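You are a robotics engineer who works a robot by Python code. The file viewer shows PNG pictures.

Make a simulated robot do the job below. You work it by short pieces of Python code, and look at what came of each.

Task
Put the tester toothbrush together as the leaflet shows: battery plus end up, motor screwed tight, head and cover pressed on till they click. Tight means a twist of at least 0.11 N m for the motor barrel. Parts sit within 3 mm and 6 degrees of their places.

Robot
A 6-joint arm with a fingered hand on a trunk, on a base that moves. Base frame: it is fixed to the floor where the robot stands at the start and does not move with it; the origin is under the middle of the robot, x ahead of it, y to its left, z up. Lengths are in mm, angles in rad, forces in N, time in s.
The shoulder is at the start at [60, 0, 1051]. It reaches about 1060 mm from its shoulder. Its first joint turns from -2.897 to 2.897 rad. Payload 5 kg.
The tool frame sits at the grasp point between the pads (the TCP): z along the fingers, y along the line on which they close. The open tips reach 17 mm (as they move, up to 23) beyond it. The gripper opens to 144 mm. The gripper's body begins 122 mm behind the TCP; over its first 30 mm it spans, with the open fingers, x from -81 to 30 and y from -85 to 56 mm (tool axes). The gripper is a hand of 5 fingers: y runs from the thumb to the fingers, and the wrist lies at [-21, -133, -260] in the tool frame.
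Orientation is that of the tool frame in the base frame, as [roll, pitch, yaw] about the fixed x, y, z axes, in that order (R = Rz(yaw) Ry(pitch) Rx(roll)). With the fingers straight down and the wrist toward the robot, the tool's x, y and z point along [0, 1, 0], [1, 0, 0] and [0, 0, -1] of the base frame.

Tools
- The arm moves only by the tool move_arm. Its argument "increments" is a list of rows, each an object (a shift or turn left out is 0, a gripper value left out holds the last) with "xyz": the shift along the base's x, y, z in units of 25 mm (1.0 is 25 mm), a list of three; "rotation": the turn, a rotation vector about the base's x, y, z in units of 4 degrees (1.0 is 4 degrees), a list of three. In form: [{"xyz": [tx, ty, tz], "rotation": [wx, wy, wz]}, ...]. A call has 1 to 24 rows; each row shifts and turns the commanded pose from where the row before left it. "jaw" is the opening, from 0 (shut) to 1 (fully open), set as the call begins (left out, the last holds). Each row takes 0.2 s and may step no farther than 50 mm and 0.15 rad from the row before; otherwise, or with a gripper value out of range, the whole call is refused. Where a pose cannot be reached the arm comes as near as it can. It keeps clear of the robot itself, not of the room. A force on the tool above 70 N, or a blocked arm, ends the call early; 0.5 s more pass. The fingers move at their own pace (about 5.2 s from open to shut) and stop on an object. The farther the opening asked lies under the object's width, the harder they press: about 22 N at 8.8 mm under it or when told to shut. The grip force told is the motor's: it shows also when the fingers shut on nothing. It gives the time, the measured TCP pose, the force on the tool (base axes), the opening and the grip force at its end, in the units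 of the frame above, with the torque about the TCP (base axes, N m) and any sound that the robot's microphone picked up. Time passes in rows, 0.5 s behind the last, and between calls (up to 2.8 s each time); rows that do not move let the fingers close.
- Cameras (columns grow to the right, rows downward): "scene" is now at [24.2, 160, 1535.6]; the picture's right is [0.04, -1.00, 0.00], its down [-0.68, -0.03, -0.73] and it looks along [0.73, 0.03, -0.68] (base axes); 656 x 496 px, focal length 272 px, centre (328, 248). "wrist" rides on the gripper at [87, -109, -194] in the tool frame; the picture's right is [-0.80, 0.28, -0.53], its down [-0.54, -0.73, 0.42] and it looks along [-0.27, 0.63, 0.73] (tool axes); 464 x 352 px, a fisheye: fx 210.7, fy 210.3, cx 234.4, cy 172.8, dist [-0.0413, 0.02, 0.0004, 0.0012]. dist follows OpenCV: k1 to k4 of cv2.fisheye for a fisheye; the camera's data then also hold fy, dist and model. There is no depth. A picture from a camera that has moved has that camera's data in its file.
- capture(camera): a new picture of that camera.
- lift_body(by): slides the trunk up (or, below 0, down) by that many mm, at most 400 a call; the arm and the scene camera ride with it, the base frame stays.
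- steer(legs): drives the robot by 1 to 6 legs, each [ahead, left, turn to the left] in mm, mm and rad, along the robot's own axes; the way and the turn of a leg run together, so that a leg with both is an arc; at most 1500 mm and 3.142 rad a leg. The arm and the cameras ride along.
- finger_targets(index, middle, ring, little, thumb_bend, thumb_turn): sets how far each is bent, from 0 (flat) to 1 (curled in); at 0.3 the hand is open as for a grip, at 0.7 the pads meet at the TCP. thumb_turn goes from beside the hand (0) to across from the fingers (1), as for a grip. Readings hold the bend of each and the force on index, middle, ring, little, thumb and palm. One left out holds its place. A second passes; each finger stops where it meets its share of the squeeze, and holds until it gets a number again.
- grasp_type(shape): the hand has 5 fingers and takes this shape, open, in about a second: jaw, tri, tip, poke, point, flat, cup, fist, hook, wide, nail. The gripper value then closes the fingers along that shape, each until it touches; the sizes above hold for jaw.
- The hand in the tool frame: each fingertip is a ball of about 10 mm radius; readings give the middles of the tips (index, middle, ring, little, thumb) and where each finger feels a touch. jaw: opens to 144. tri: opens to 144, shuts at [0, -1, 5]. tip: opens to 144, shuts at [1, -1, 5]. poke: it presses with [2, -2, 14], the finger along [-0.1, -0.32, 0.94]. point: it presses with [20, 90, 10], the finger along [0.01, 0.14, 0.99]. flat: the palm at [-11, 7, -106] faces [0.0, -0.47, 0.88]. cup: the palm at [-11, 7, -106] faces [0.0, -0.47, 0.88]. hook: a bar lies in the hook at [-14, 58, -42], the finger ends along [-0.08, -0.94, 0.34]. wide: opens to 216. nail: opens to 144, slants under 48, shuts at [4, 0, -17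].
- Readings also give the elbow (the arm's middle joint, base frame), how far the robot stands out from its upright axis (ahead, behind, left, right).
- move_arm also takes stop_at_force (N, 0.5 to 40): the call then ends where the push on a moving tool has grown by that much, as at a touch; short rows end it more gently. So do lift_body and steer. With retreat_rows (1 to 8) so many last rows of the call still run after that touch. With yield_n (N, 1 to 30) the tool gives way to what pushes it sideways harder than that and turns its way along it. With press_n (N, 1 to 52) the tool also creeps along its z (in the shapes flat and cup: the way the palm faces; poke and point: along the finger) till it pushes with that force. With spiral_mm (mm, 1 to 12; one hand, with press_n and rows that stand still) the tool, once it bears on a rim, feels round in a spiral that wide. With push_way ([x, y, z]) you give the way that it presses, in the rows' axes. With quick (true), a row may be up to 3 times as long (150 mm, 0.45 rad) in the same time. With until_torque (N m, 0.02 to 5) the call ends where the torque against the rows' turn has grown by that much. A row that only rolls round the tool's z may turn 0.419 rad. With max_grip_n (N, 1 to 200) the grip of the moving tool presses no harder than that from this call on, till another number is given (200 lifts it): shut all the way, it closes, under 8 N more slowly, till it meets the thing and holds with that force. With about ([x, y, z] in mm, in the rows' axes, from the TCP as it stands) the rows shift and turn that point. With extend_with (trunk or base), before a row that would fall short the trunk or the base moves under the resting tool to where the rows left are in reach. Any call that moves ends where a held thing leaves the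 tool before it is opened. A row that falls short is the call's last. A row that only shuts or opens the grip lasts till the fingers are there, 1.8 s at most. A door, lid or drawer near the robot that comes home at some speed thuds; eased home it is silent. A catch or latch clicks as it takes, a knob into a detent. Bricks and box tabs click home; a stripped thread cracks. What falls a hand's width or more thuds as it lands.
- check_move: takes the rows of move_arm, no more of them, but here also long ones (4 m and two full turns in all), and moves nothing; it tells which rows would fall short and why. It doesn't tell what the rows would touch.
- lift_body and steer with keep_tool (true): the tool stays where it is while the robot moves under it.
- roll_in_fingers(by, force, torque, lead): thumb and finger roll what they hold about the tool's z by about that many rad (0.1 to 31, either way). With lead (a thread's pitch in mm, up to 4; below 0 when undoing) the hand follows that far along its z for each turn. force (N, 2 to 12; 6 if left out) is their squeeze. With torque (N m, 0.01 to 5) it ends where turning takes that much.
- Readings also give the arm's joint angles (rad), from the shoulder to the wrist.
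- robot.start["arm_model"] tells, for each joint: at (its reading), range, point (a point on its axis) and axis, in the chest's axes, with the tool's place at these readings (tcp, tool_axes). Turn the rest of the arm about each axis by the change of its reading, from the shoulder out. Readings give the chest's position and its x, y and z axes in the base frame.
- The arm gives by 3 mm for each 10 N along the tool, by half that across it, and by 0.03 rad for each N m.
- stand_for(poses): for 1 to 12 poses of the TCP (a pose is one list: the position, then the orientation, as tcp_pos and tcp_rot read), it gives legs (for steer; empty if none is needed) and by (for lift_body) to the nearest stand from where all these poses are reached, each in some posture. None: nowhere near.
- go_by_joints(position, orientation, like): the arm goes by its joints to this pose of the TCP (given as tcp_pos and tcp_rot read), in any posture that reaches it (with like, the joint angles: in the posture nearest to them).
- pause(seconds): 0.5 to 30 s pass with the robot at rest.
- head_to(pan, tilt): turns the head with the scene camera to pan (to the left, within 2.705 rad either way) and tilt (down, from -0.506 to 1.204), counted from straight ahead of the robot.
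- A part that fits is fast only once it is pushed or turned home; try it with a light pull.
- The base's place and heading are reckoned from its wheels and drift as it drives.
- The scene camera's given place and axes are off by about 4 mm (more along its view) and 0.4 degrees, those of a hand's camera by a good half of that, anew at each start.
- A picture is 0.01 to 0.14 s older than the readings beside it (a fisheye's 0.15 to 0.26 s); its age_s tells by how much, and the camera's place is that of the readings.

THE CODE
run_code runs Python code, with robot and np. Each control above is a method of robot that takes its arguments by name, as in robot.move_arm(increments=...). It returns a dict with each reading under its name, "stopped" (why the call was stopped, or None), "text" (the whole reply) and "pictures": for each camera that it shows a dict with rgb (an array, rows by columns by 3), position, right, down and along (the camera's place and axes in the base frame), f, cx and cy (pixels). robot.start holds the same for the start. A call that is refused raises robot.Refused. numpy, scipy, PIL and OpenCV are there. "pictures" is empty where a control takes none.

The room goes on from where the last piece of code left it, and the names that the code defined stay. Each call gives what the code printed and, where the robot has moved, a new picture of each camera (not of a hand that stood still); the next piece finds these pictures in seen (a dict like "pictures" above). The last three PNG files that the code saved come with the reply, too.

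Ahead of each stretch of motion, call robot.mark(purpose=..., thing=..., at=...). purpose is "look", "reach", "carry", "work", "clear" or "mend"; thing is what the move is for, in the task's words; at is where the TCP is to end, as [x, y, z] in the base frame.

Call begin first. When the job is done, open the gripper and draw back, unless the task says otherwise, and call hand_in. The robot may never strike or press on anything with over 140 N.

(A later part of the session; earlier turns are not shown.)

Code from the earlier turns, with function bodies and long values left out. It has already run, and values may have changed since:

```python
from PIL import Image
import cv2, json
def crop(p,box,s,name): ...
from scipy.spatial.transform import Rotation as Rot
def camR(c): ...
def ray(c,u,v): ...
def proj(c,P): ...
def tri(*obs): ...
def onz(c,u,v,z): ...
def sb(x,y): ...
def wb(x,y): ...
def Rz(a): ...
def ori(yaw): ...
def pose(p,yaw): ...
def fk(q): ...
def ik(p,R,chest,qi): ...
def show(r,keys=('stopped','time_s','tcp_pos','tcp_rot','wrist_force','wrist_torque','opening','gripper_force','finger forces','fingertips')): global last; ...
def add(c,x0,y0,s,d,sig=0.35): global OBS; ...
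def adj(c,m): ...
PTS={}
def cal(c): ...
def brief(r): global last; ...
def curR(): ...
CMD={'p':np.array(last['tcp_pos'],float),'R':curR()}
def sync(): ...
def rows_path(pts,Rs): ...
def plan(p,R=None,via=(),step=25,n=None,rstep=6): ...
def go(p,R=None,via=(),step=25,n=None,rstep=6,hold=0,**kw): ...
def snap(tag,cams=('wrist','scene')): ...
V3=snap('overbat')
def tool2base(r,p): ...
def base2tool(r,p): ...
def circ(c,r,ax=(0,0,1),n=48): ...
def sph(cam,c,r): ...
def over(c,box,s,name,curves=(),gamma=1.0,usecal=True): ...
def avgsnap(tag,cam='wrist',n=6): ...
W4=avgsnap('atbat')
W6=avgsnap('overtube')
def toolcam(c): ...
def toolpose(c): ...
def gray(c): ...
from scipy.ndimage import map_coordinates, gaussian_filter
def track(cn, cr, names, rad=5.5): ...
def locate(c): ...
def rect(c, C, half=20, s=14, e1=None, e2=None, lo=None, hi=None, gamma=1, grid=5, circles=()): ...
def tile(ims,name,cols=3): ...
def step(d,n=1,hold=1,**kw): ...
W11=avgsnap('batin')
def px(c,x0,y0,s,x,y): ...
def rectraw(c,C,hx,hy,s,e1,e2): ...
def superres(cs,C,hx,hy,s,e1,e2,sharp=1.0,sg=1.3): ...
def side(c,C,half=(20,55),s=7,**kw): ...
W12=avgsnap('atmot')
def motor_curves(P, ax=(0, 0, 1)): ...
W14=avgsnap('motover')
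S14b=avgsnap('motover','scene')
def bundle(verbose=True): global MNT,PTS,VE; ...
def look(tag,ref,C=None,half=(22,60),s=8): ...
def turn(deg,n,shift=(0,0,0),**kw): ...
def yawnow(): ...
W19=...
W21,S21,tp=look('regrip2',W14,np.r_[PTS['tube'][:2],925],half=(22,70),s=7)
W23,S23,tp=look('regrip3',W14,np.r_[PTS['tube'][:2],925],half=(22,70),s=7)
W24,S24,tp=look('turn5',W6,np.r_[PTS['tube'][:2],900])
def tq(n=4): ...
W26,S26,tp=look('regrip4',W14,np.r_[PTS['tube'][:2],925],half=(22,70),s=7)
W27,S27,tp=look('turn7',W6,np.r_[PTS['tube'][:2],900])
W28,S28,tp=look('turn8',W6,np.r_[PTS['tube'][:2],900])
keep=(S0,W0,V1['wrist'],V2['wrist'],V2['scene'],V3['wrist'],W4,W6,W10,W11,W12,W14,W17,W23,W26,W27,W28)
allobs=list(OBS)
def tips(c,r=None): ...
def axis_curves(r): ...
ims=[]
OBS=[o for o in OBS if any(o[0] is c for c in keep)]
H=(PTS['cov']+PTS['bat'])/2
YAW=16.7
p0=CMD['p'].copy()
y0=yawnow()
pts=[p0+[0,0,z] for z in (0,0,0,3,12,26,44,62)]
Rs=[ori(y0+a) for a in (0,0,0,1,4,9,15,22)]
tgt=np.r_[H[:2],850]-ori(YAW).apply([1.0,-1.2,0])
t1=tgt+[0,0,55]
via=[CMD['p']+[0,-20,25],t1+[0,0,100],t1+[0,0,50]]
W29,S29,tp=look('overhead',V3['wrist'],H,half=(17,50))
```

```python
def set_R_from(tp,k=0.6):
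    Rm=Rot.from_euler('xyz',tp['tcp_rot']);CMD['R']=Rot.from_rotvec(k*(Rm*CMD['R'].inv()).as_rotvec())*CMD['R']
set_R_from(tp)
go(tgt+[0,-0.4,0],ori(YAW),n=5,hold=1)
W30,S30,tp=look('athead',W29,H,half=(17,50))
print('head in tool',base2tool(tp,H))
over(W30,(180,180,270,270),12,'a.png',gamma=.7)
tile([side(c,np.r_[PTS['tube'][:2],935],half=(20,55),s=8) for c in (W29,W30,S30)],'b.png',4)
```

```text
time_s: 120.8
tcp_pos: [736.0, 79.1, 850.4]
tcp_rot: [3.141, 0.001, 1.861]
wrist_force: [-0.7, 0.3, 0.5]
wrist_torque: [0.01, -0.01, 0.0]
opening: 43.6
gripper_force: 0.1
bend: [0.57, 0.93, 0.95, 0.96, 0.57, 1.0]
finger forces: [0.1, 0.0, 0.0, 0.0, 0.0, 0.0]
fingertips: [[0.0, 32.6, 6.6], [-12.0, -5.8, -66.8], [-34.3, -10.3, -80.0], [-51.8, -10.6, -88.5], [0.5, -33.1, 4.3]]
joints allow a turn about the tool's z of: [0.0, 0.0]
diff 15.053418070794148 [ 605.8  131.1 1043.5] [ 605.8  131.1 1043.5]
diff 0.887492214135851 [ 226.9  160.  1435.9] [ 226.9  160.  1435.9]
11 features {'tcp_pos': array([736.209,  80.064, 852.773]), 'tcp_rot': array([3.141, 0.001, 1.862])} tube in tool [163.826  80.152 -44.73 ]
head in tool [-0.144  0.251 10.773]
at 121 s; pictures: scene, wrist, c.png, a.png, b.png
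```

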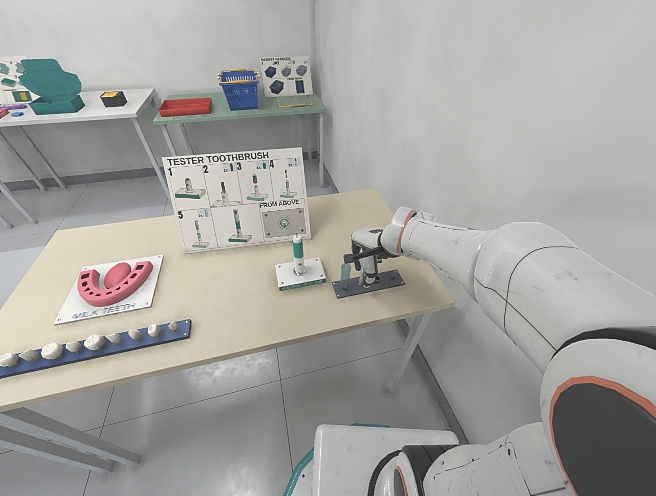

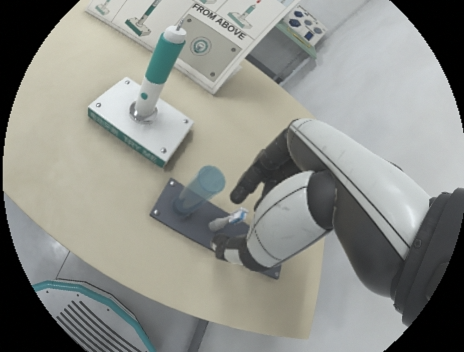

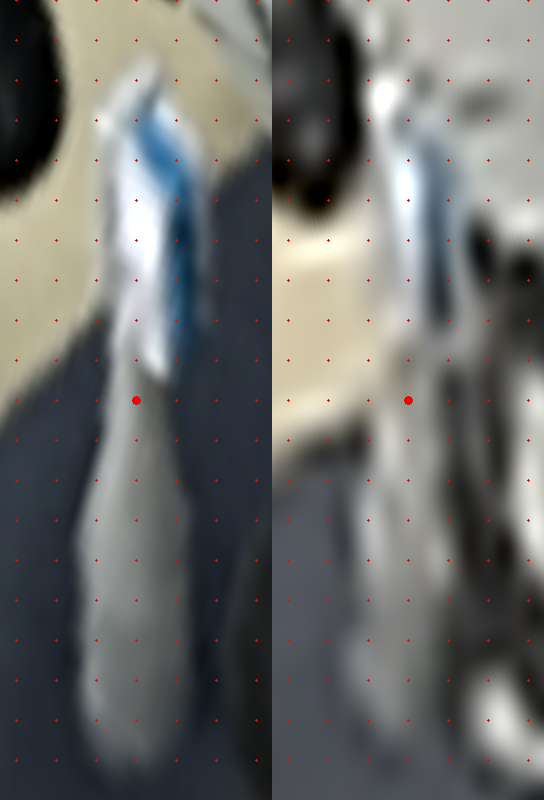

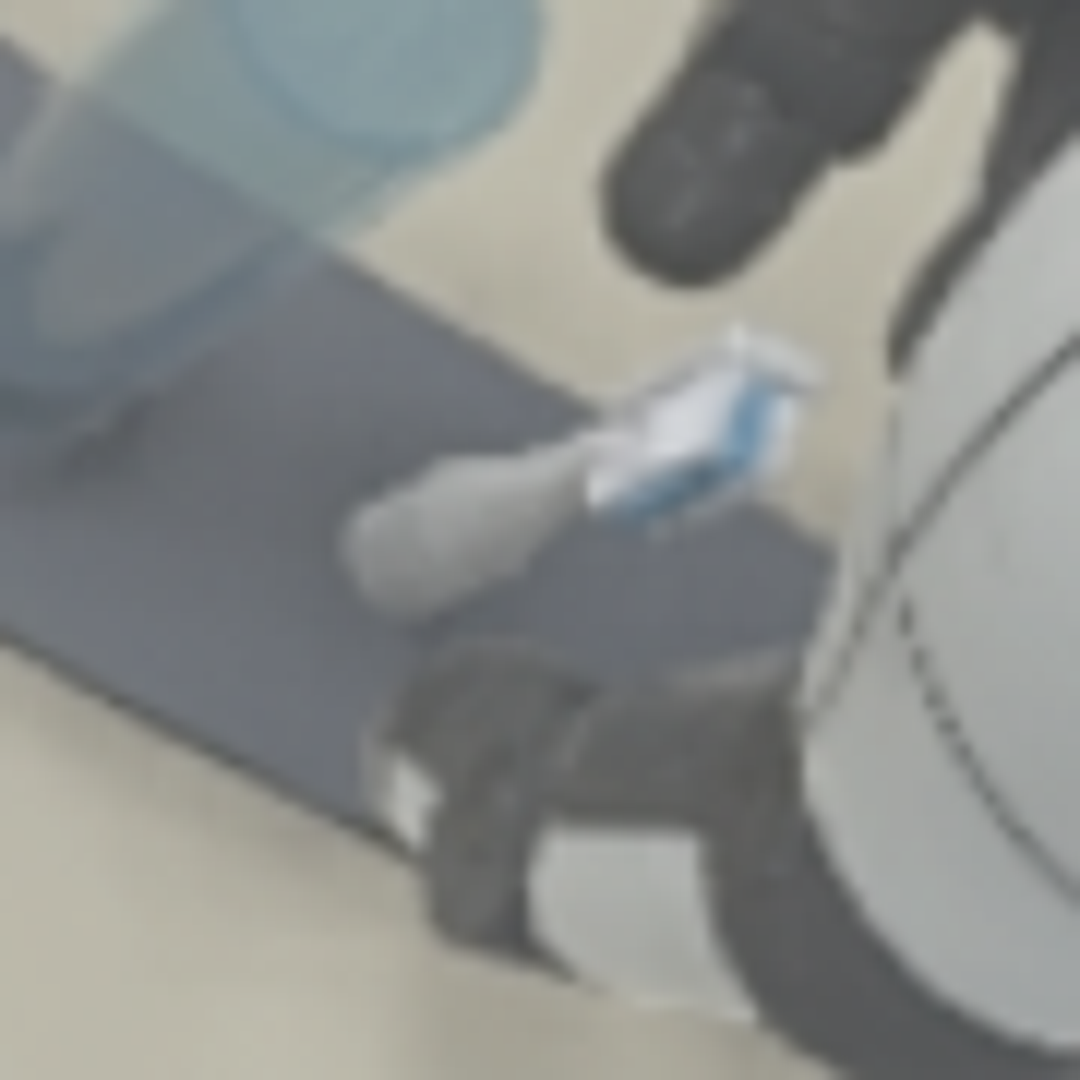

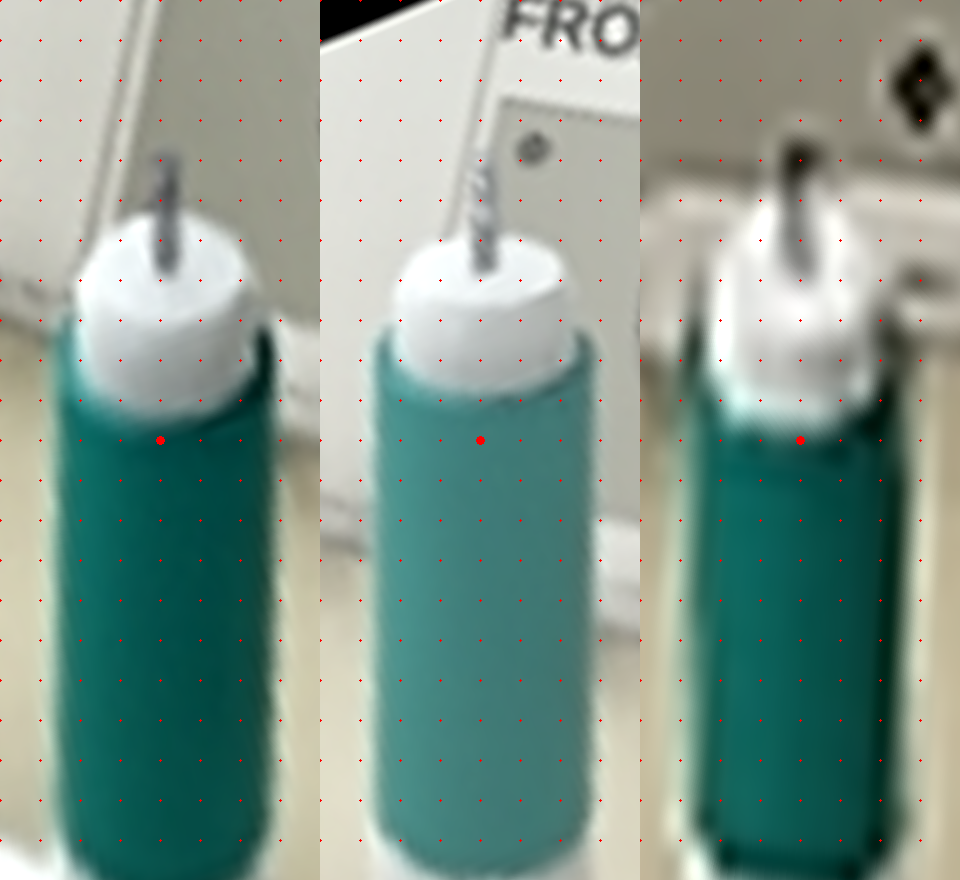

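```python
step(ori(YAW).apply([-0.6,1.4,0.5]),hold=9,jaw=0,max_grip_n=12)
if last['finger forces'][0]<8: brief(robot.move_arm(increments=[{'xyz':[0,0,0]}]*2))
W31,S31,tp=look('griphead',W30,H,half=(17,50))
print('head in tool',base2tool(tp,H))
over(W31,(180,180,270,270),12,'a.png',gamma=.7)
```

```text
time_s: 123.2
tcp_pos: [738.6, 77.9, 851.2]
tcp_rot: [3.138, 0.002, 1.86]
wrist_force: [2.6, 0.0, -0.1]
mean force: [0.54, -0.07, 0.12]
wrist_torque: [0.03, -0.05, 0.0]
opening: 4.8
gripper_force: 12.2
bend: [0.68, 0.96, 0.97, 0.98, 0.68, 1.0]
finger forces: [11.2, 0.0, 0.0, 0.0, 8.7, 0.0]
fingertips: [[1.8, 11.0, 5.8], [-11.8, -4.3, -72.7], [-35.4, -9.6, -82.7], [-50.7, -11.5, -91.9], [-0.8, -12.4, 3.3]]
touch: [[1.3, 3.9, 5.7], -, -, -, [1.6, -6.2, -3.9]]
joints allow a turn about the tool's z of: [0.0, 0.0]
diff 1.3041425842476488 [ 607.8  129.8 1043.1] [ 607.8  129.8 1043.1]
diff 0.8891907618672961 [ 227.1  160.  1435.9] [ 227.1  160.  1435.9]
11 features {'tcp_pos': array([737.334,  78.996, 850.036]), 'tcp_rot': array([3.138, 0.001, 1.861])} tube in tool [165.193  79.455 -47.263]
head in tool [ 1.203 -0.548  8.032]
at 123 s; pictures: scene, wrist, c.png, a.png
```

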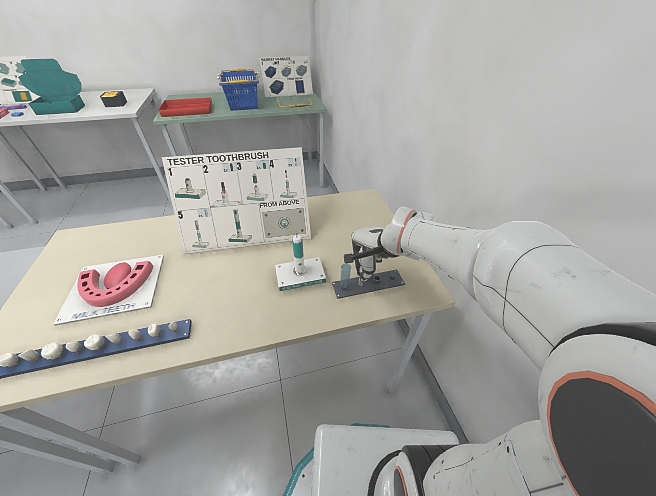

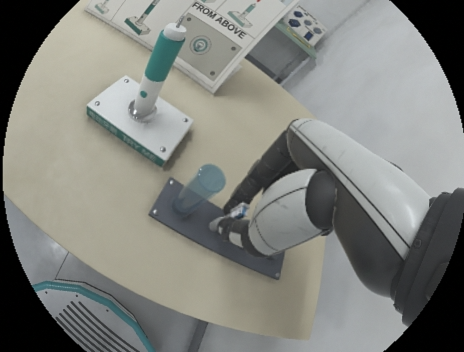

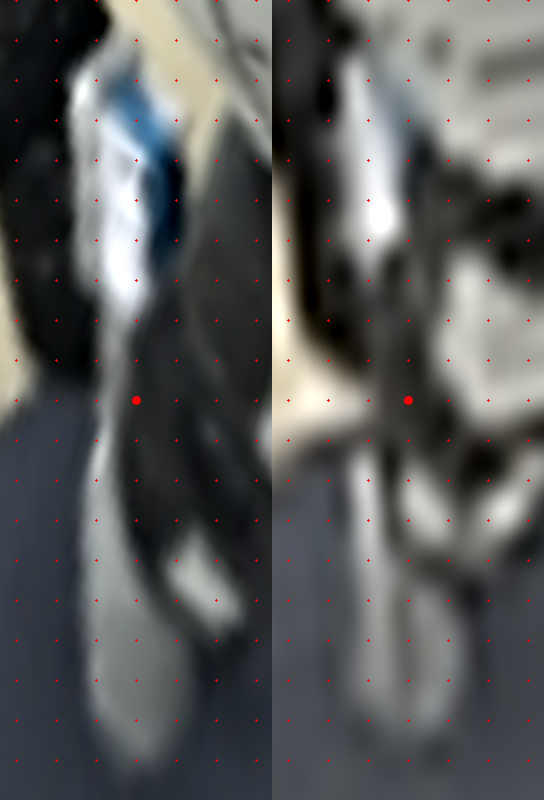

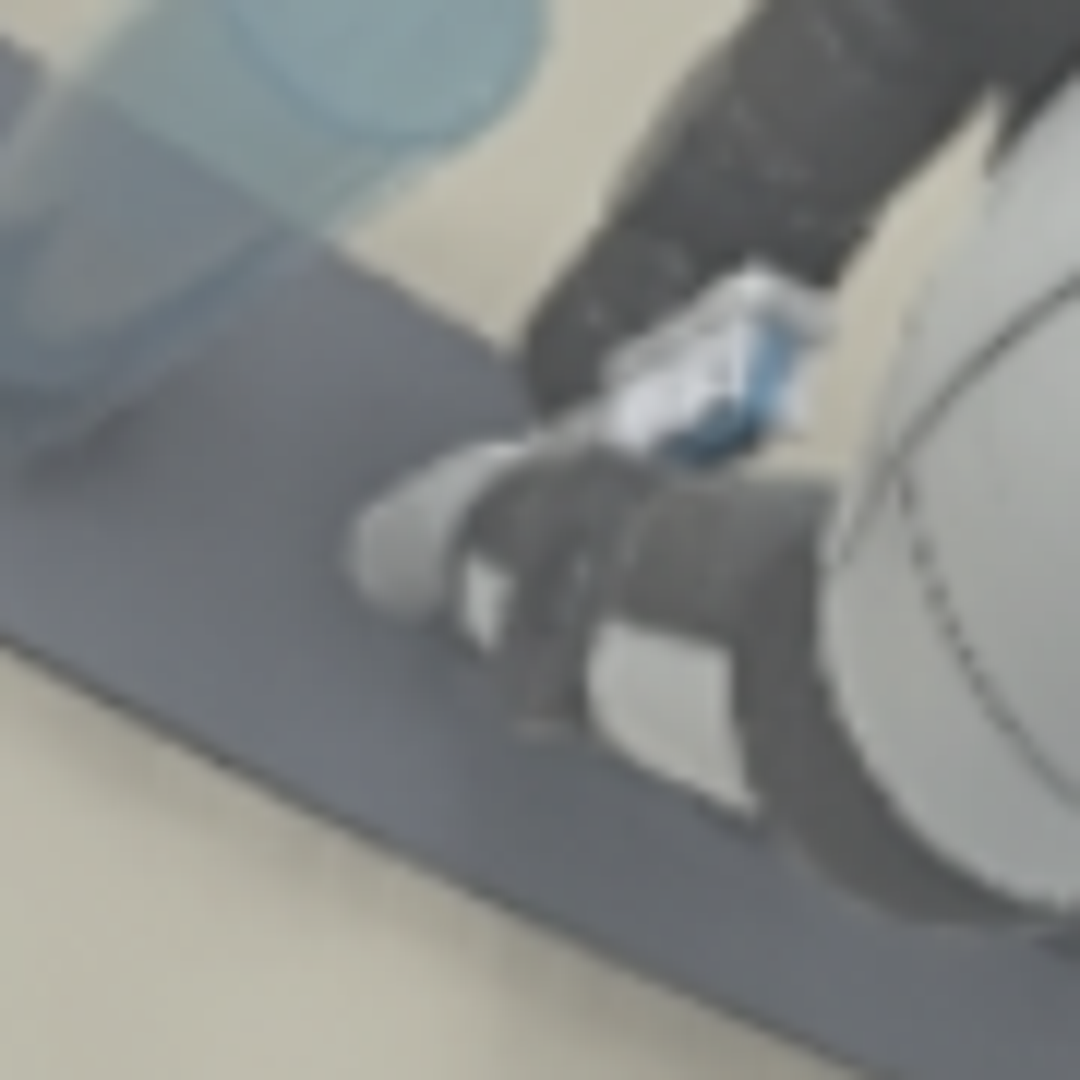

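```python
def align(a,b=(0,0,1)):
    a=np.array(a,float)/np.linalg.norm(a);v=np.cross(a,b);return Rot.from_rotvec(v/np.linalg.norm(v)*np.arcsin(np.linalg.norm(v)))
hax=np.array([0,np.sin(np.radians(4.5)),-np.cos(np.radians(4.5))]);hb=np.array([1.3,0.4,5.5])-39*hax
Rh=align(ori(YAW).apply(hax))*ori(YAW)
SH=np.r_[PTS['tube'][:2]+[0.4,-0.3],971.]
tg=SH+[0,0,13]-Rh.apply(hb);print(tg)
robot.mark(purpose='carry',thing='brush head',at=(tg-[0,0,27]).tolist())
p0=CMD['p'].copy()
pre=[p0+[0,0,z] for z in (3,8,15,24)]
sv=CMD['p'];CMD['p']=pre[-1]
pts,Rs=plan(tg,Rh,[p0+[0,0,130],p0+[0,10,210],tg+[0,-30,35]],n=15);CMD['p']=sv
print(np.array(pts))
brief(robot.move_arm(increments=rows_path(pre+pts,[CMD['R']]*4+Rs)+[{'xyz':[0,0,0]}]*2));CMD['p']=tg;CMD['R']=Rh
W32,S32,tp=look('headover',W6,SH+[0,0,30],half=(20,70),s=7)
over(W32,(180,180,270,270),12,'a.png',gamma=.7)
over(S32,(265,195,335,275),13,'b.png',gamma=.8)
```

```text
[ 765.886  258.259 1028.452]
[[ 739.45    78.863  885.388]
 [ 739.476   79.189  900.546]
 [ 739.584   80.17   918.739]
 [ 739.888   82.492  939.532]
 [ 740.578   87.226  962.189]
 [ 741.915   95.802  985.431]
 [ 744.137  109.513 1007.192]
 [ 747.257  128.401 1025.011]
 [ 750.957  150.762 1037.376]
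 [ 754.792  174.254 1044.354]
 [ 758.388  196.982 1046.823]
 [ 761.477  217.633 1045.738]
 [ 763.861  235.256 1041.878]
 [ 765.374  249.063 1035.879]
 [ 765.886  258.259 1028.452]]
time_s: 127.5
tcp_pos: [764.1, 258.3, 1028.1]
tcp_rot: [3.062, 0.007, 1.856]
wrist_force: [-0.8, -0.1, -0.3]
mean force: [-0.09, 0.13, -0.36]
wrist_torque: [0.0, -0.02, -0.02]
opening: 3.8
gripper_force: 5.5
bend: [0.69, 1.0, 1.0, 1.0, 0.68, 1.0]
finger forces: [4.7, 0.1, 0.1, 0.0, 4.8, 0.1]
fingertips: [[2.0, 10.3, 5.9], [-12.0, -2.4, -82.7], [-34.8, -6.3, -92.6], [-51.6, -8.0, -100.1], [0.8, -13.7, 3.6]]
touch: [[3.3, 3.1, 4.6], -, -, -, [2.2, -4.6, 2.8]]
joints allow a turn about the tool's z of: [2.094, -2.094]
diff 6.925866967084639 [ 620.7  308.6 1212.6] [ 620.7  308.6 1212.6]
diff 0.8884674960660897 [ 226.8  160.5 1435.9] [ 226.8  160.5 1435.9]
9 features {'tcp_pos': array([ 763.555,  258.758, 1028.327]), 'tcp_rot': array([3.064, 0.006, 1.855])} tube in tool [  1.381  -7.506 130.757]
at 128 s; pictures: scene, wrist, c.png, a.png, b.png
```

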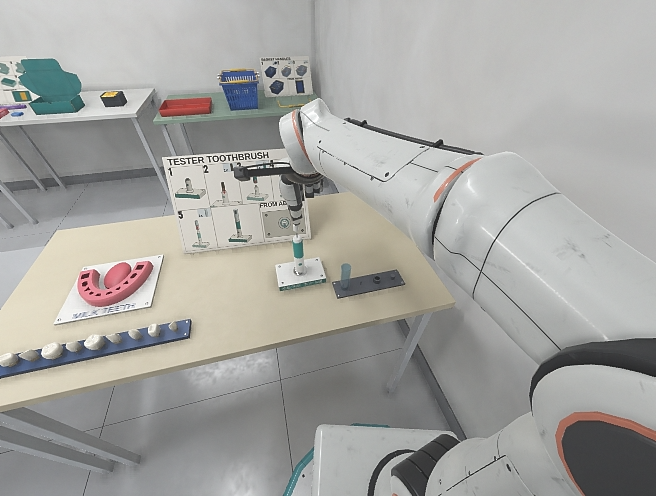

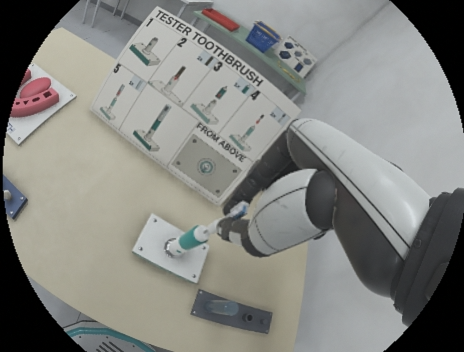

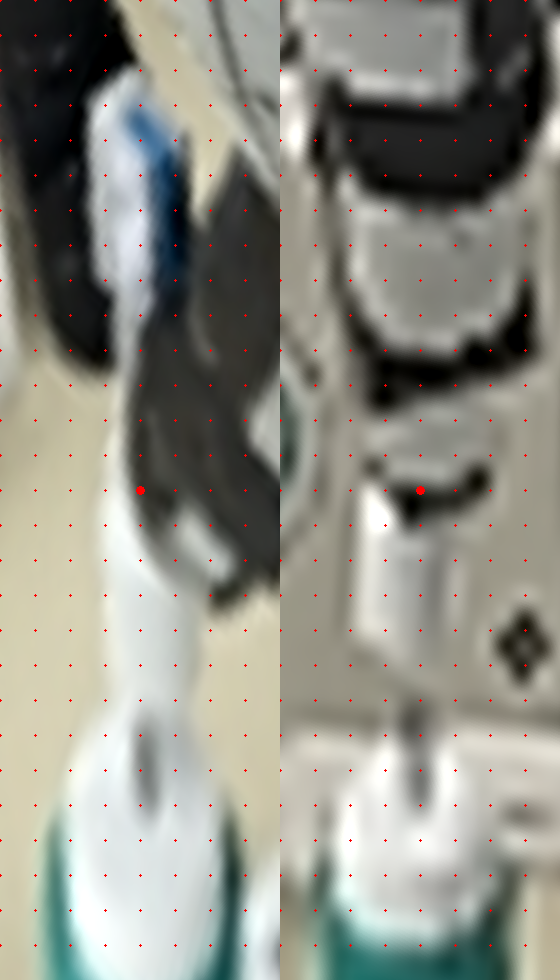

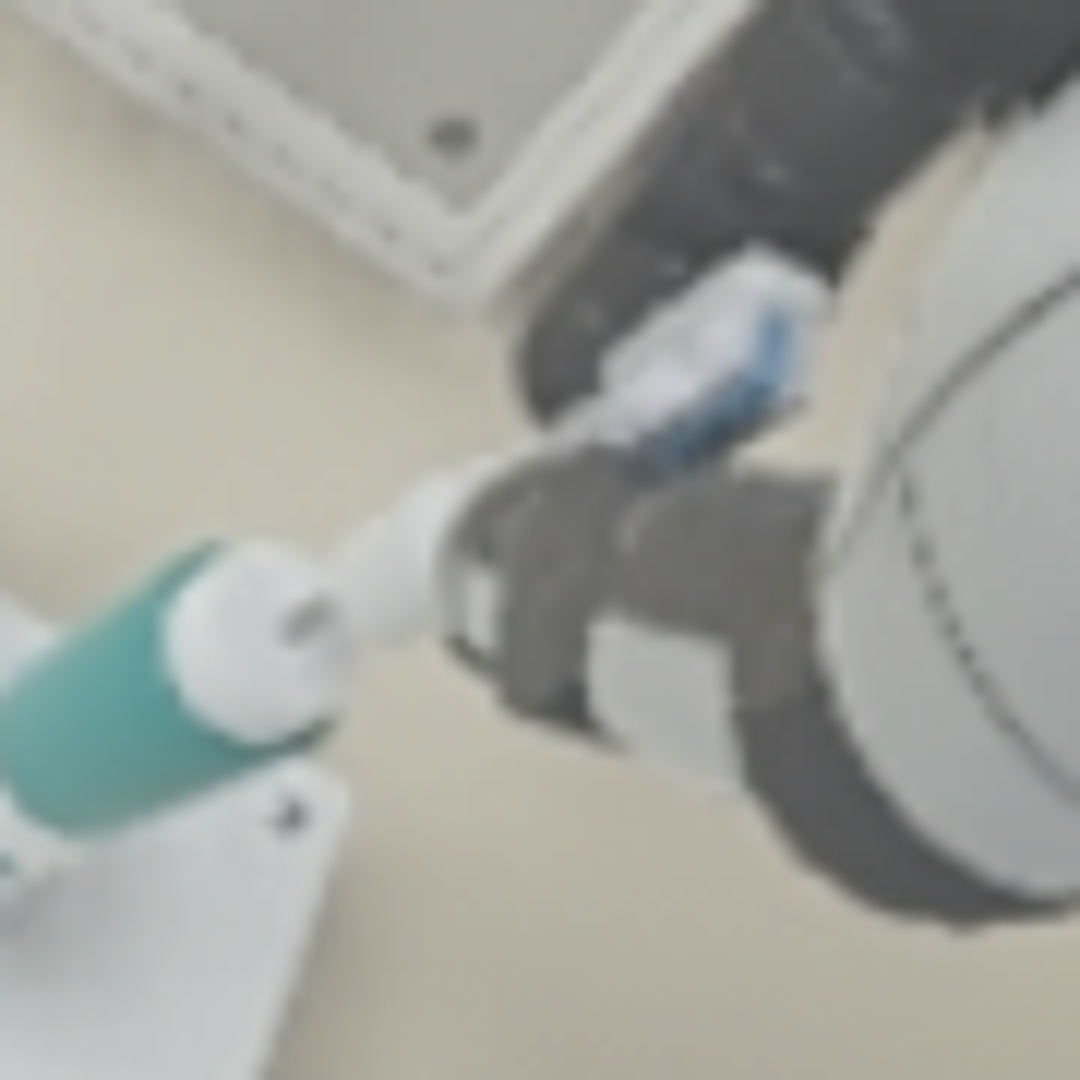

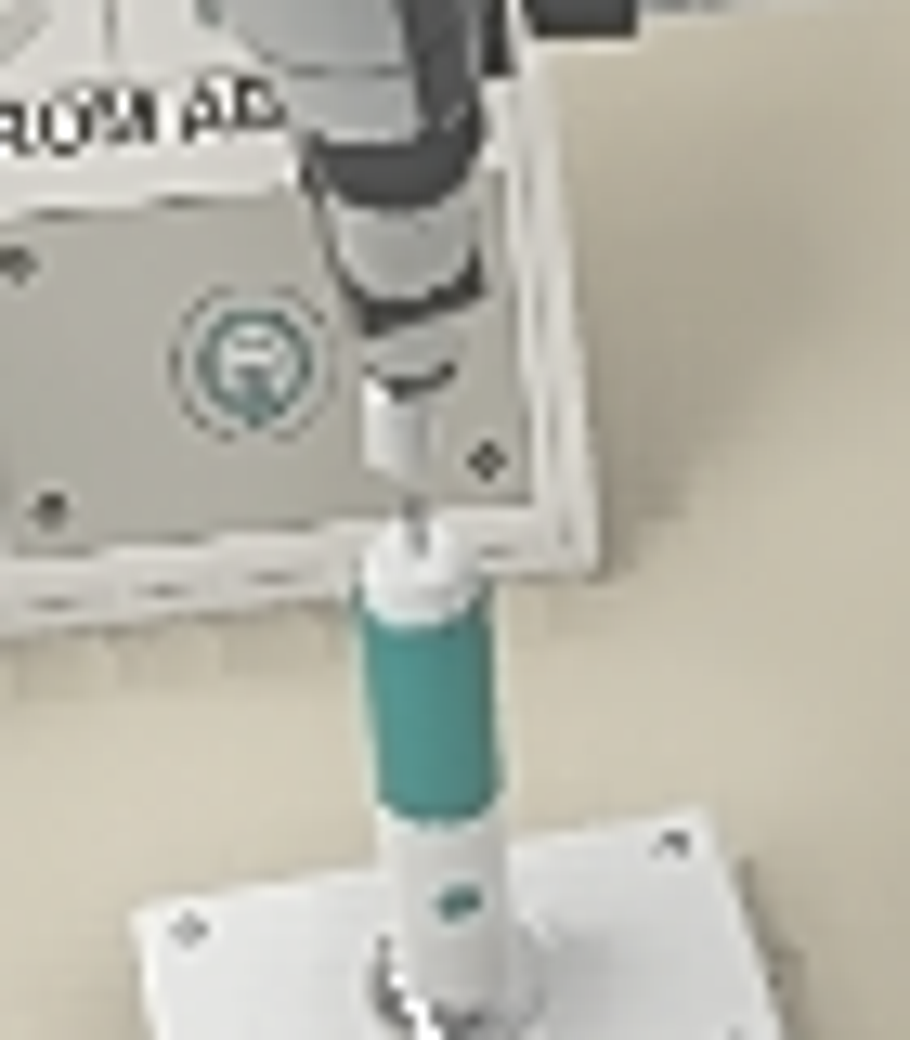

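```python
from scipy.optimize import minimize
def rays(c,box,ss):
    u=box[0]-.5+(np.arange((box[2]-box[0])*ss)+.5)/ss;v=box[1]-.5+(np.arange((box[3]-box[1])*ss)+.5)/ss
    U,V=np.meshgrid(u,v);x=(U-c['cx'])/c['f'];y=(V-c['cy'])/c.get('fy',c['f'])
    if c.get('model')=='fisheye':
        rd=np.hypot(x,y);th=rd.copy();k=c['dist']
        for i in range(20): th=rd/(1+k[0]*th**2+k[1]*th**4+k[2]*th**6+k[3]*th**8)
        d=np.stack([x/rd*np.sin(th),y/rd*np.sin(th),np.cos(th)],-1)
    else: d=np.stack([x,y,np.ones_like(x)],-1);d/=np.linalg.norm(d,axis=-1,keepdims=True)
    return np.array(c['position']),d@camR(c).T
# head frame: origin at the socket's mouth, z up, bristles along -y
DIM=dict(r0=6.3,r1=6.7,z1=18.,r2=3.3,z2=36.,r3=2.8,pw=5.,py0=-.5,py1=3.5,pz0=50.,pz1=74.5,bw=4.7,bb=1.7,by=-9.7,bz0=53.,bz1=72.5)
def render(o,d,P,R,D):
    sh=d.shape[:2];o=R.T@(o-P);d=d.reshape(-1,3)@R;N=len(d)
    cr=np.abs(o[0]*d[:,1]-o[1]*d[:,0])/np.hypot(d[:,0],d[:,1]);sel=np.where(cr<13)[0];d=d[sel];n=len(d)
    T=np.full(n,np.inf);C=np.zeros(n,int);NX=np.zeros(n);NY=np.zeros(n)
    def box(lo,hi,k):
        a=(np.array(lo)-o)/d;b=(np.array(hi)-o)/d;tn=np.minimum(a,b);t=tn.max(1);m=(t<np.maximum(a,b).min(1))&(t<T);T[m]=t[m];C[m]=k+tn.argmax(1)[m];NX[m]=0;NY[m]=0
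    def cone(z0,r0,z1,r1,k):
        s=(r1-r0)/(z1-z0);ro=r0+s*(o[2]-z0);A=d[:,0]**2+d[:,1]**2-(s*d[:,2])**2;B=o[0]*d[:,0]+o[1]*d[:,1]-ro*s*d[:,2];Cc=o[0]**2+o[1]**2-ro**2
        q=B*B-A*Cc;t=(-B-np.sqrt(np.maximum(q,0)))/A;z=o[2]+t*d[:,2];m=(q>0)&(z>=z0)&(z<=z1)&(t<T);T[m]=t[m];C[m]=k;r=r0+s*(z-z0);NX[m]=((o[0]+t*d[:,0])/r)[m];NY[m]=((o[1]+t*d[:,1])/r)[m]
    cone(0,D['r0'],D['z1'],D['r1'],1);cone(D['z1'],D['r1'],D['z2'],D['r2'],2);cone(D['z2'],D['r2'],D['pz0']+2,D['r3'],2)
    box([-D['pw'],D['py0'],D['pz0']],[D['pw'],D['py1'],D['pz1']],3)
    box([-D['bw'],D['by'],D['bz0']],[-D['bb'],D['py0'],D['bz1']],6);box([D['bb'],D['by'],D['bz0']],[D['bw'],D['py0'],D['bz1']],6)
    box([-D['bb'],D['by'],D['bz0']],[D['bb'],D['py0'],D['bz1']],9)
    F=np.zeros((N,13),np.float32);m=C>0;F[sel[m],C[m]-1]=1;F[sel,11]=NX;F[sel,12]=NY
    return F.reshape(*sh,13)
class Fit:
    def __init__(s,c,cc,P,R,occ=None,ss=4,pad=7,bgfix=None):
        s.c=c;s.ss=ss;uv=proj(cc,np.array([P+R@[x,y,z] for x in(-7,7) for y in(-10,7) for z in(0,75)]))
        s.box=(*(uv.min(0)-pad).astype(int),*(uv.max(0)+pad).astype(int));b=s.box;s.o,s.d=rays(cc,b,ss);s.im=c['rgb'][b[1]:b[3],b[0]:b[2]].astype(np.float32)
        s.occ=np.zeros(s.im.shape[:2],np.uint8)
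        if occ is not None:
            for pl in occ: cv2.fillPoly(s.occ,[np.round((np.array(pl)-b[:2])*16).astype(np.int32)],1,shift=4)
        s.setbg(P,R)
    def feat(s,P,R,D):
        F=render(s.o,s.d,P,R,D);h,w=s.im.shape[:2];F=F.reshape(h,s.ss,w,s.ss,-1).mean((1,3));return gaussian_filter(F,(.5,.5,0))
    def setbg(s,P,R):
        a=s.feat(P,R,DIM)[...,:11].sum(-1);m=cv2.dilate((a>.3).astype(np.uint8),np.ones((3,3),np.uint8))
        s.bg=cv2.inpaint(s.im.astype(np.uint8),m|s.occ,2,cv2.INPAINT_TELEA).astype(np.float32);s.w=(cv2.dilate(m,np.ones((5,5),np.uint8))>0)&(s.occ==0)
    def res(s,P,R,D=None,img=False):
        F=s.feat(P,R,D or DIM);a=F[...,:11].sum(-1,keepdims=True);Y=(s.im-(1-a)*s.bg)[s.w];A=F[s.w]
        wv=np.percentile(s.im[s.w],90);pr=np.array([[wv*.9]*3]*8+[[wv*.4,wv*.6,wv*.8]]*3+[[0,0,0]]*2)
        X=pr+np.linalg.solve(A.T@A+.3*np.eye(13),A.T@(Y-A@pr))
        if img:
            o=F@X+(1-a)*s.bg;o[~s.w]=s.im[~s.w]*.8;return o
        return (A@X-Y).ravel()
    def show(s,P,R,z=9):
        return [Image.fromarray(np.clip(a,0,255).astype(np.uint8)).resize((a.shape[1]*z,a.shape[0]*z),Image.BICUBIC) for a in (s.im,s.res(P,R,img=True))]
def gn(f,x0,h,it=12):
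    x=np.array(x0,float);h=np.array(h,float);r=f(x);lam=1e-2
    for i in range(it):
        J=np.array([(f(x+e)-f(x-e))/2 for e in np.diag(h)]).T;A=J.T@J
        for k in range(5):
            dx=-np.linalg.solve(A+lam*np.diag(np.diag(A))+1e-6*np.eye(len(x)),J.T@r)*h;r2=f(x+dx)
            if r2@r2<r@r: x=x+dx;r=r2;lam/=4;break
            lam*=6
        else: break
    return x,np.sqrt((r**2).mean()),np.sqrt(np.diag(np.linalg.inv(A+1e-6*np.eye(len(x)))))*h*np.sqrt((r**2).mean())*3
RH0=Rz(YAW-90).as_matrix();PH0=np.r_[H[:2],805.7]
cs=[W30,W29,W4,W12,W26,W28]
fits=[Fit(c,cal(c),PH0,RH0) for c in cs];ks=list(DIM);d0=np.array([DIM[k] for k in ks])
offs=[np.zeros(3) for c in cs]
import time;t0=time.time()
for rep in range(2):
    for i,(c,ft) in enumerate(zip(cs,fits)):
        dv=PH0+[0,0,40]-cal(c)['position'];B=np.linalg.svd(dv[None])[2][1:]
        x,e,sd=gn(lambda x:ft.res(PH0+x@B,RH0),B@offs[i],[.3,.3],5);offs[i]=x@B;ft.setbg(PH0+offs[i],RH0);print(c['tag'],offs[i],e)
    x,e,sd=gn(lambda x:np.r_[np.concatenate([ft.res(PH0+o,RH0,dict(zip(ks,x))) for ft,o in zip(fits,offs)]),(x-d0)*15],[DIM[k] for k in ks],[.35]*len(ks),4);DIM=dict(zip(ks,x));print({k:round(v,1) for k,v in DIM.items()},e,time.time()-t0)
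tile(sum([ft.show(PH0+o,RH0,6) for ft,o in zip(fits,offs)],[]),'a.png',4)
```

```text
athead [-0.137 -0.299 -0.014] 8.399057089449656
overhead [ 0.355 -0.132  0.202] 7.7940566174976444
atbat [ 0.356 -0.147  0.206] 7.605861540270158
atmot [-0.113 -0.114 -0.081] 7.348975525740215
regrip4 [ 0.443  0.692 -0.104] 10.04318368870004
turn8 [ 0.642  0.879 -1.126] 5.3162667978730775
{'r0': np.float64(6.2), 'r1': np.float64(6.7), 'z1': np.float64(18.7), 'r2': np.float64(3.3), 'z2': np.float64(35.3), 'r3': np.float64(3.5), 'pw': np.float64(4.6), 'py0': np.float64(-0.7), 'py1': np.float64(3.4), 'pz0': np.float64(50.5), 'pz1': np.float64(74.2), 'bw': np.float64(4.0), 'bb': np.float64(2.2), 'by': np.float64(-9.4), 'bz0': np.float64(52.9), 'bz1': np.float64(72.5)} 6.408405049505138 11.395087957382202
athead [-0.135 -0.162 -0.046] 6.64508144557826
overhead [ 0.355 -0.132  0.202] 6.49635698281852
atbat [ 0.381 -0.111  0.22 ] 5.949060363835609
atmot [-0.116 -0.113 -0.083] 6.2590866341621805
regrip4 [ 0.42   0.483 -0.071] 6.66170903898515
turn8 [ 0.85   1.019 -1.358] 5.6042480030828665
{'r0': np.float64(6.2), 'r1': np.float64(6.7), 'z1': np.float64(18.7), 'r2': np.float64(3.3), 'z2': np.float64(35.3), 'r3': np.float64(3.5), 'pw': np.float64(4.6), 'py0': np.float64(-0.7), 'py1': np.float64(3.4), 'pz0': np.float64(50.5), 'pz1': np.float64(74.2), 'bw': np.float64(4.0), 'bb': np.float64(2.2), 'by': np.float64(-9.4), 'bz0': np.float64(52.9), 'bz1': np.float64(72.5)} 6.358914956634578 21.848956823349
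at 128 s; pictures: a.png
```

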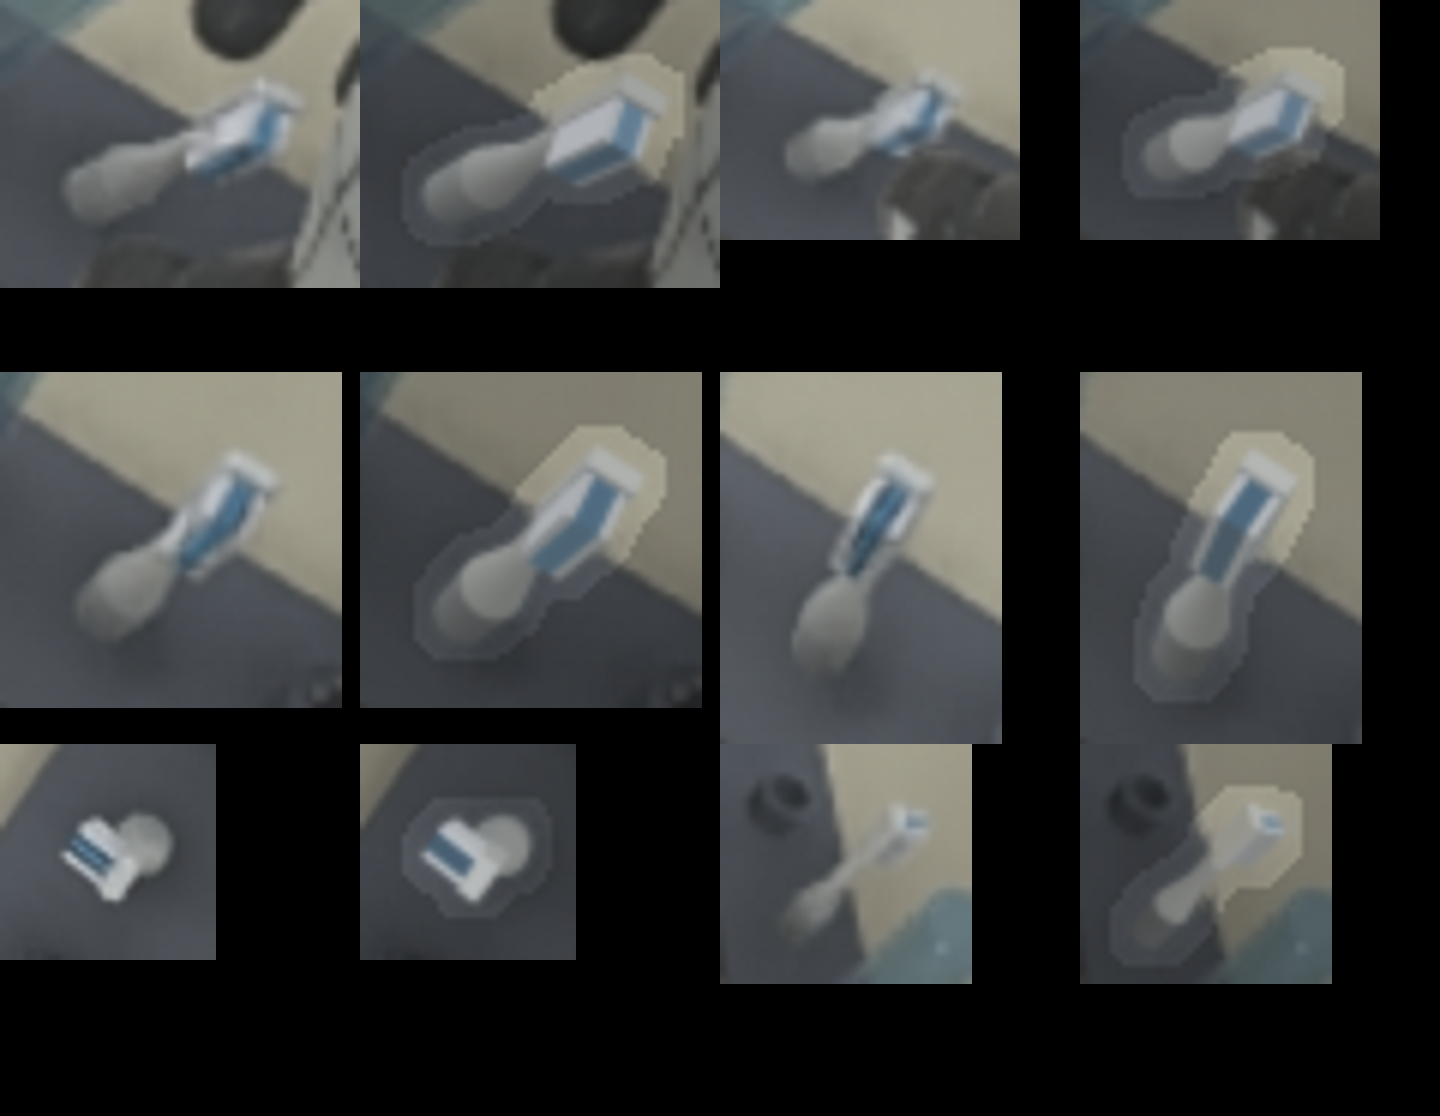

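```python
thumb=np.array([(432,650),(432,560),(448,512),(490,470),(540,447),(600,440),(650,455),(670,480),(720,462),(800,462),(880,470),(900,700)])/12+180-.5
Rbase=np.array([[-1,0,0],[0,1,0],[0,0,-1.]]).T
def hp(x):
    # x: neck x, y at tool z=4, height of that point on the head, tilt about x, y, turn (deg)
    R=Rot.from_rotvec(np.radians([x[3],x[4],0])).as_matrix()@Rbase@Rz(x[5]).as_matrix();return np.array([x[0],x[1],4])-R[:,2]*x[2],R
def fithead(c,x0,pin,occ=[thumb],name=None,sig=.6):
    ft=Fit(c,toolcam(c),*hp(x0),occ=occ);x=np.array(x0,float)
    for k in range(3):
        x,e,sd=gn(lambda x:np.r_[ft.res(*hp(x)),(x[:2]-pin)/sig*20],x,[.3,.3,.4,.6,.6,2.5],8);ft.setbg(*hp(x))
    print(c['tag'],x,'rms',round(e,2),sd,'mouth',hp(x)[0])
    return x,ft.show(*hp(x),10)
x30,i0=fithead(W30,[0,0,41,0,0,0],[0,.3],occ=None)
x31,i1=fithead(W31,[1.5,0,40,4,0,0],[1.5,.3])
x32,i2=fithead(W32,[2.6,-.8,40,8,0,0],[2.8,-.7])
x32b,i3=fithead(W32,[2.6,-.8,40,7,-2,8],[2.8,-.7])
tile(i1+i2,'a.png',2)
def headbase(x,tp):
    P,R=hp(x);Rt=Rot.from_euler('xyz',tp['tcp_rot']).as_matrix();Rb=Rt@R;Pb=tool2base(tp,P)
    R2=align(Rb[:,2]).as_matrix()@Rb
    print('mouth',Pb,'to shaft',SH-Pb,'axis',Rb[:,2],'tilt',np.degrees(np.arccos(Rb[2,2])),'yaw',np.degrees(np.arctan2(R2[1,1],R2[0,1])));return Pb,Rb
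Pb,Rb=headbase(x32,toolpose(W32));headbase(x32b,toolpose(W32))
```

```text
athead [-0.218  0.239 43.079 -0.696 -0.494  2.072] rms 6.59 [0.165 0.208 0.366 0.172 0.162 0.698] mouth [-0.589  0.762 47.074]
griphead [ 1.268  0.987 39.125  2.765 -1.435  2.84 ] rms 7.65 [0.163 0.251 0.406 0.215 0.172 0.565] mouth [ 0.288 -0.9   43.067]
headover [ 1.715 -0.086 38.838  7.221 -1.651  2.662] rms 8.67 [0.195 0.357 0.505 0.392 0.265 0.616] mouth [ 0.599 -4.968 42.514]
headover [ 1.505  0.224 39.485  7.602 -1.6    3.108] rms 8.58 [0.184 0.325 0.45  0.367 0.265 0.597] mouth [ 0.406 -4.999 43.123]
mouth [761.86  258.611 985.554] to shaft [  4.448   1.132 -14.554] axis [0.037 0.047 0.998] tilt 3.434906211877807 yaw 18.9018765127471
mouth [761.931 258.426 984.946] to shaft [  4.377   1.317 -13.946] axis [0.044 0.048 0.998] tilt 3.723272728371805 yaw 19.34876442201836
at 128 s; pictures: a.png
```

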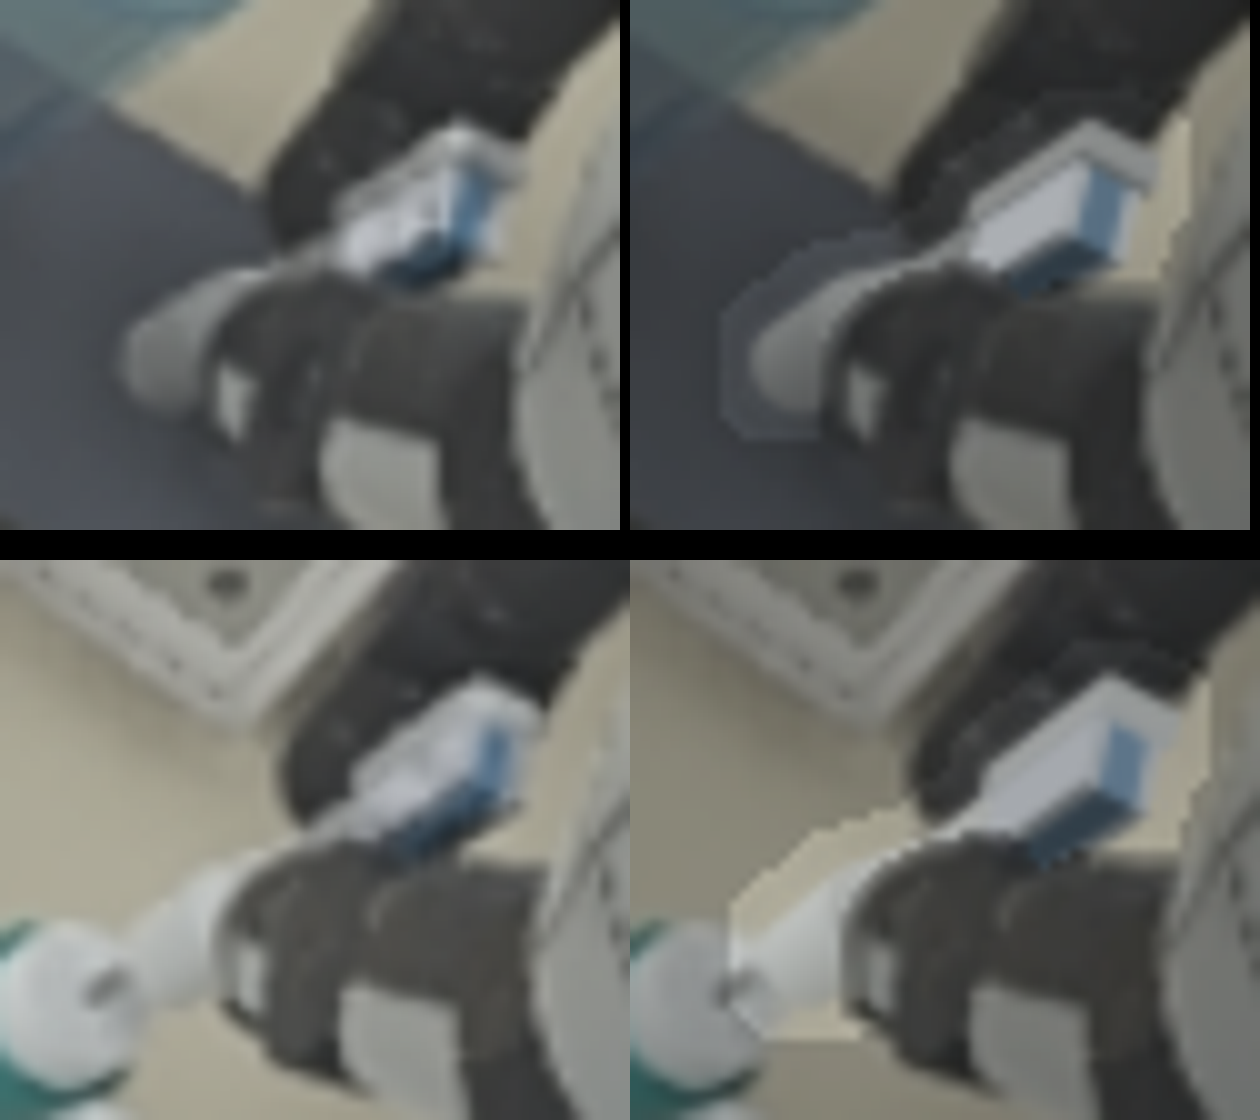

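```python
xh=np.array([2.1,-0.3,38.6,7.9,-1.4,1.2])
def goal_for(x,tp,target):
    # tool pose that stands the head upright, bristles to the front, mouth at target
    P,R=hp(x);Rt=Rot.from_matrix(RH0@R.T);CMD['p']=np.array(tp['tcp_pos']);CMD['R']=Rot.from_euler('xyz',tp['tcp_rot'])
    return np.array(target)-Rt.apply(P),Rt
SH=np.array([766.1,259.3,971.])
p,R=goal_for(xh,toolpose(W32),SH+[0,0,5]);print(p-CMD['p'],np.degrees((R*CMD['R'].inv()).as_rotvec()))
go(p,R,n=3,hold=2)
W33,S33,tp=look('headnear',W32,SH+[0,0,10],half=(16,42),s=11)
over(W33,(180,180,270,270),12,'a.png',gamma=1.3)
x33,i2=fithead(W33,xh,[2.8,-.7]);headbase(x33,tp);headbase(xh,tp)
```

```text
[ 2.892 -1.642 -9.776] [ 2.636 -2.856 -0.747]
time_s: 128.6
tcp_pos: [767.7, 258.8, 1020.2]
tcp_rot: [3.004, -0.025, 1.845]
wrist_force: [-0.2, 0.2, -0.1]
mean force: [-0.16, 0.02, -0.45]
wrist_torque: [0.0, -0.04, 0.0]
opening: 3.8
gripper_force: 5.0
bend: [0.69, 1.0, 1.0, 1.0, 0.68, 1.0]
finger forces: [4.7, 0.0, 0.0, 0.0, 4.8, 0.1]
fingertips: [[2.0, 10.3, 5.9], [-12.0, -2.4, -82.7], [-34.8, -6.3, -92.6], [-51.6, -8.0, -100.1], [0.8, -13.7, 3.6]]
touch: [[3.5, 2.5, 4.7], -, -, -, [1.7, -4.4, 2.8]]
joints allow a turn about the tool's z of: [2.269, -0.175]
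diff 10.121234570924765 [ 616.   299.4 1198. ] [ 616.   299.4 1198. ]
diff 0.8890770472724888 [ 226.9  160.5 1435.9] [ 226.9  160.5 1435.9]
9 features {'tcp_pos': array([ 767.02 ,  257.274, 1018.963]), 'tcp_rot': array([ 3.003, -0.026,  1.844])} tube in tool [ -0.246 -17.084 120.418]
headnear [ 1.719  0.186 39.352  7.765 -1.017  2.968] rms 8.83 [0.192 0.329 0.46  0.397 0.282 0.582] mouth [ 1.023 -5.131 42.985]
mouth [767.247 259.587 975.723] to shaft [-1.147 -0.287 -4.723] axis [-0.    -0.009  1.   ] tilt 0.5235362044203877 yaw 18.56393507780492
mouth [766.661 259.546 976.416] to shaft [-0.561 -0.246 -5.416] axis [ 0.    -0.002  1.   ] tilt 0.1197945128712455 yaw 16.771617863759296
at 129 s; pictures: scene, wrist, c.png, a.png
```

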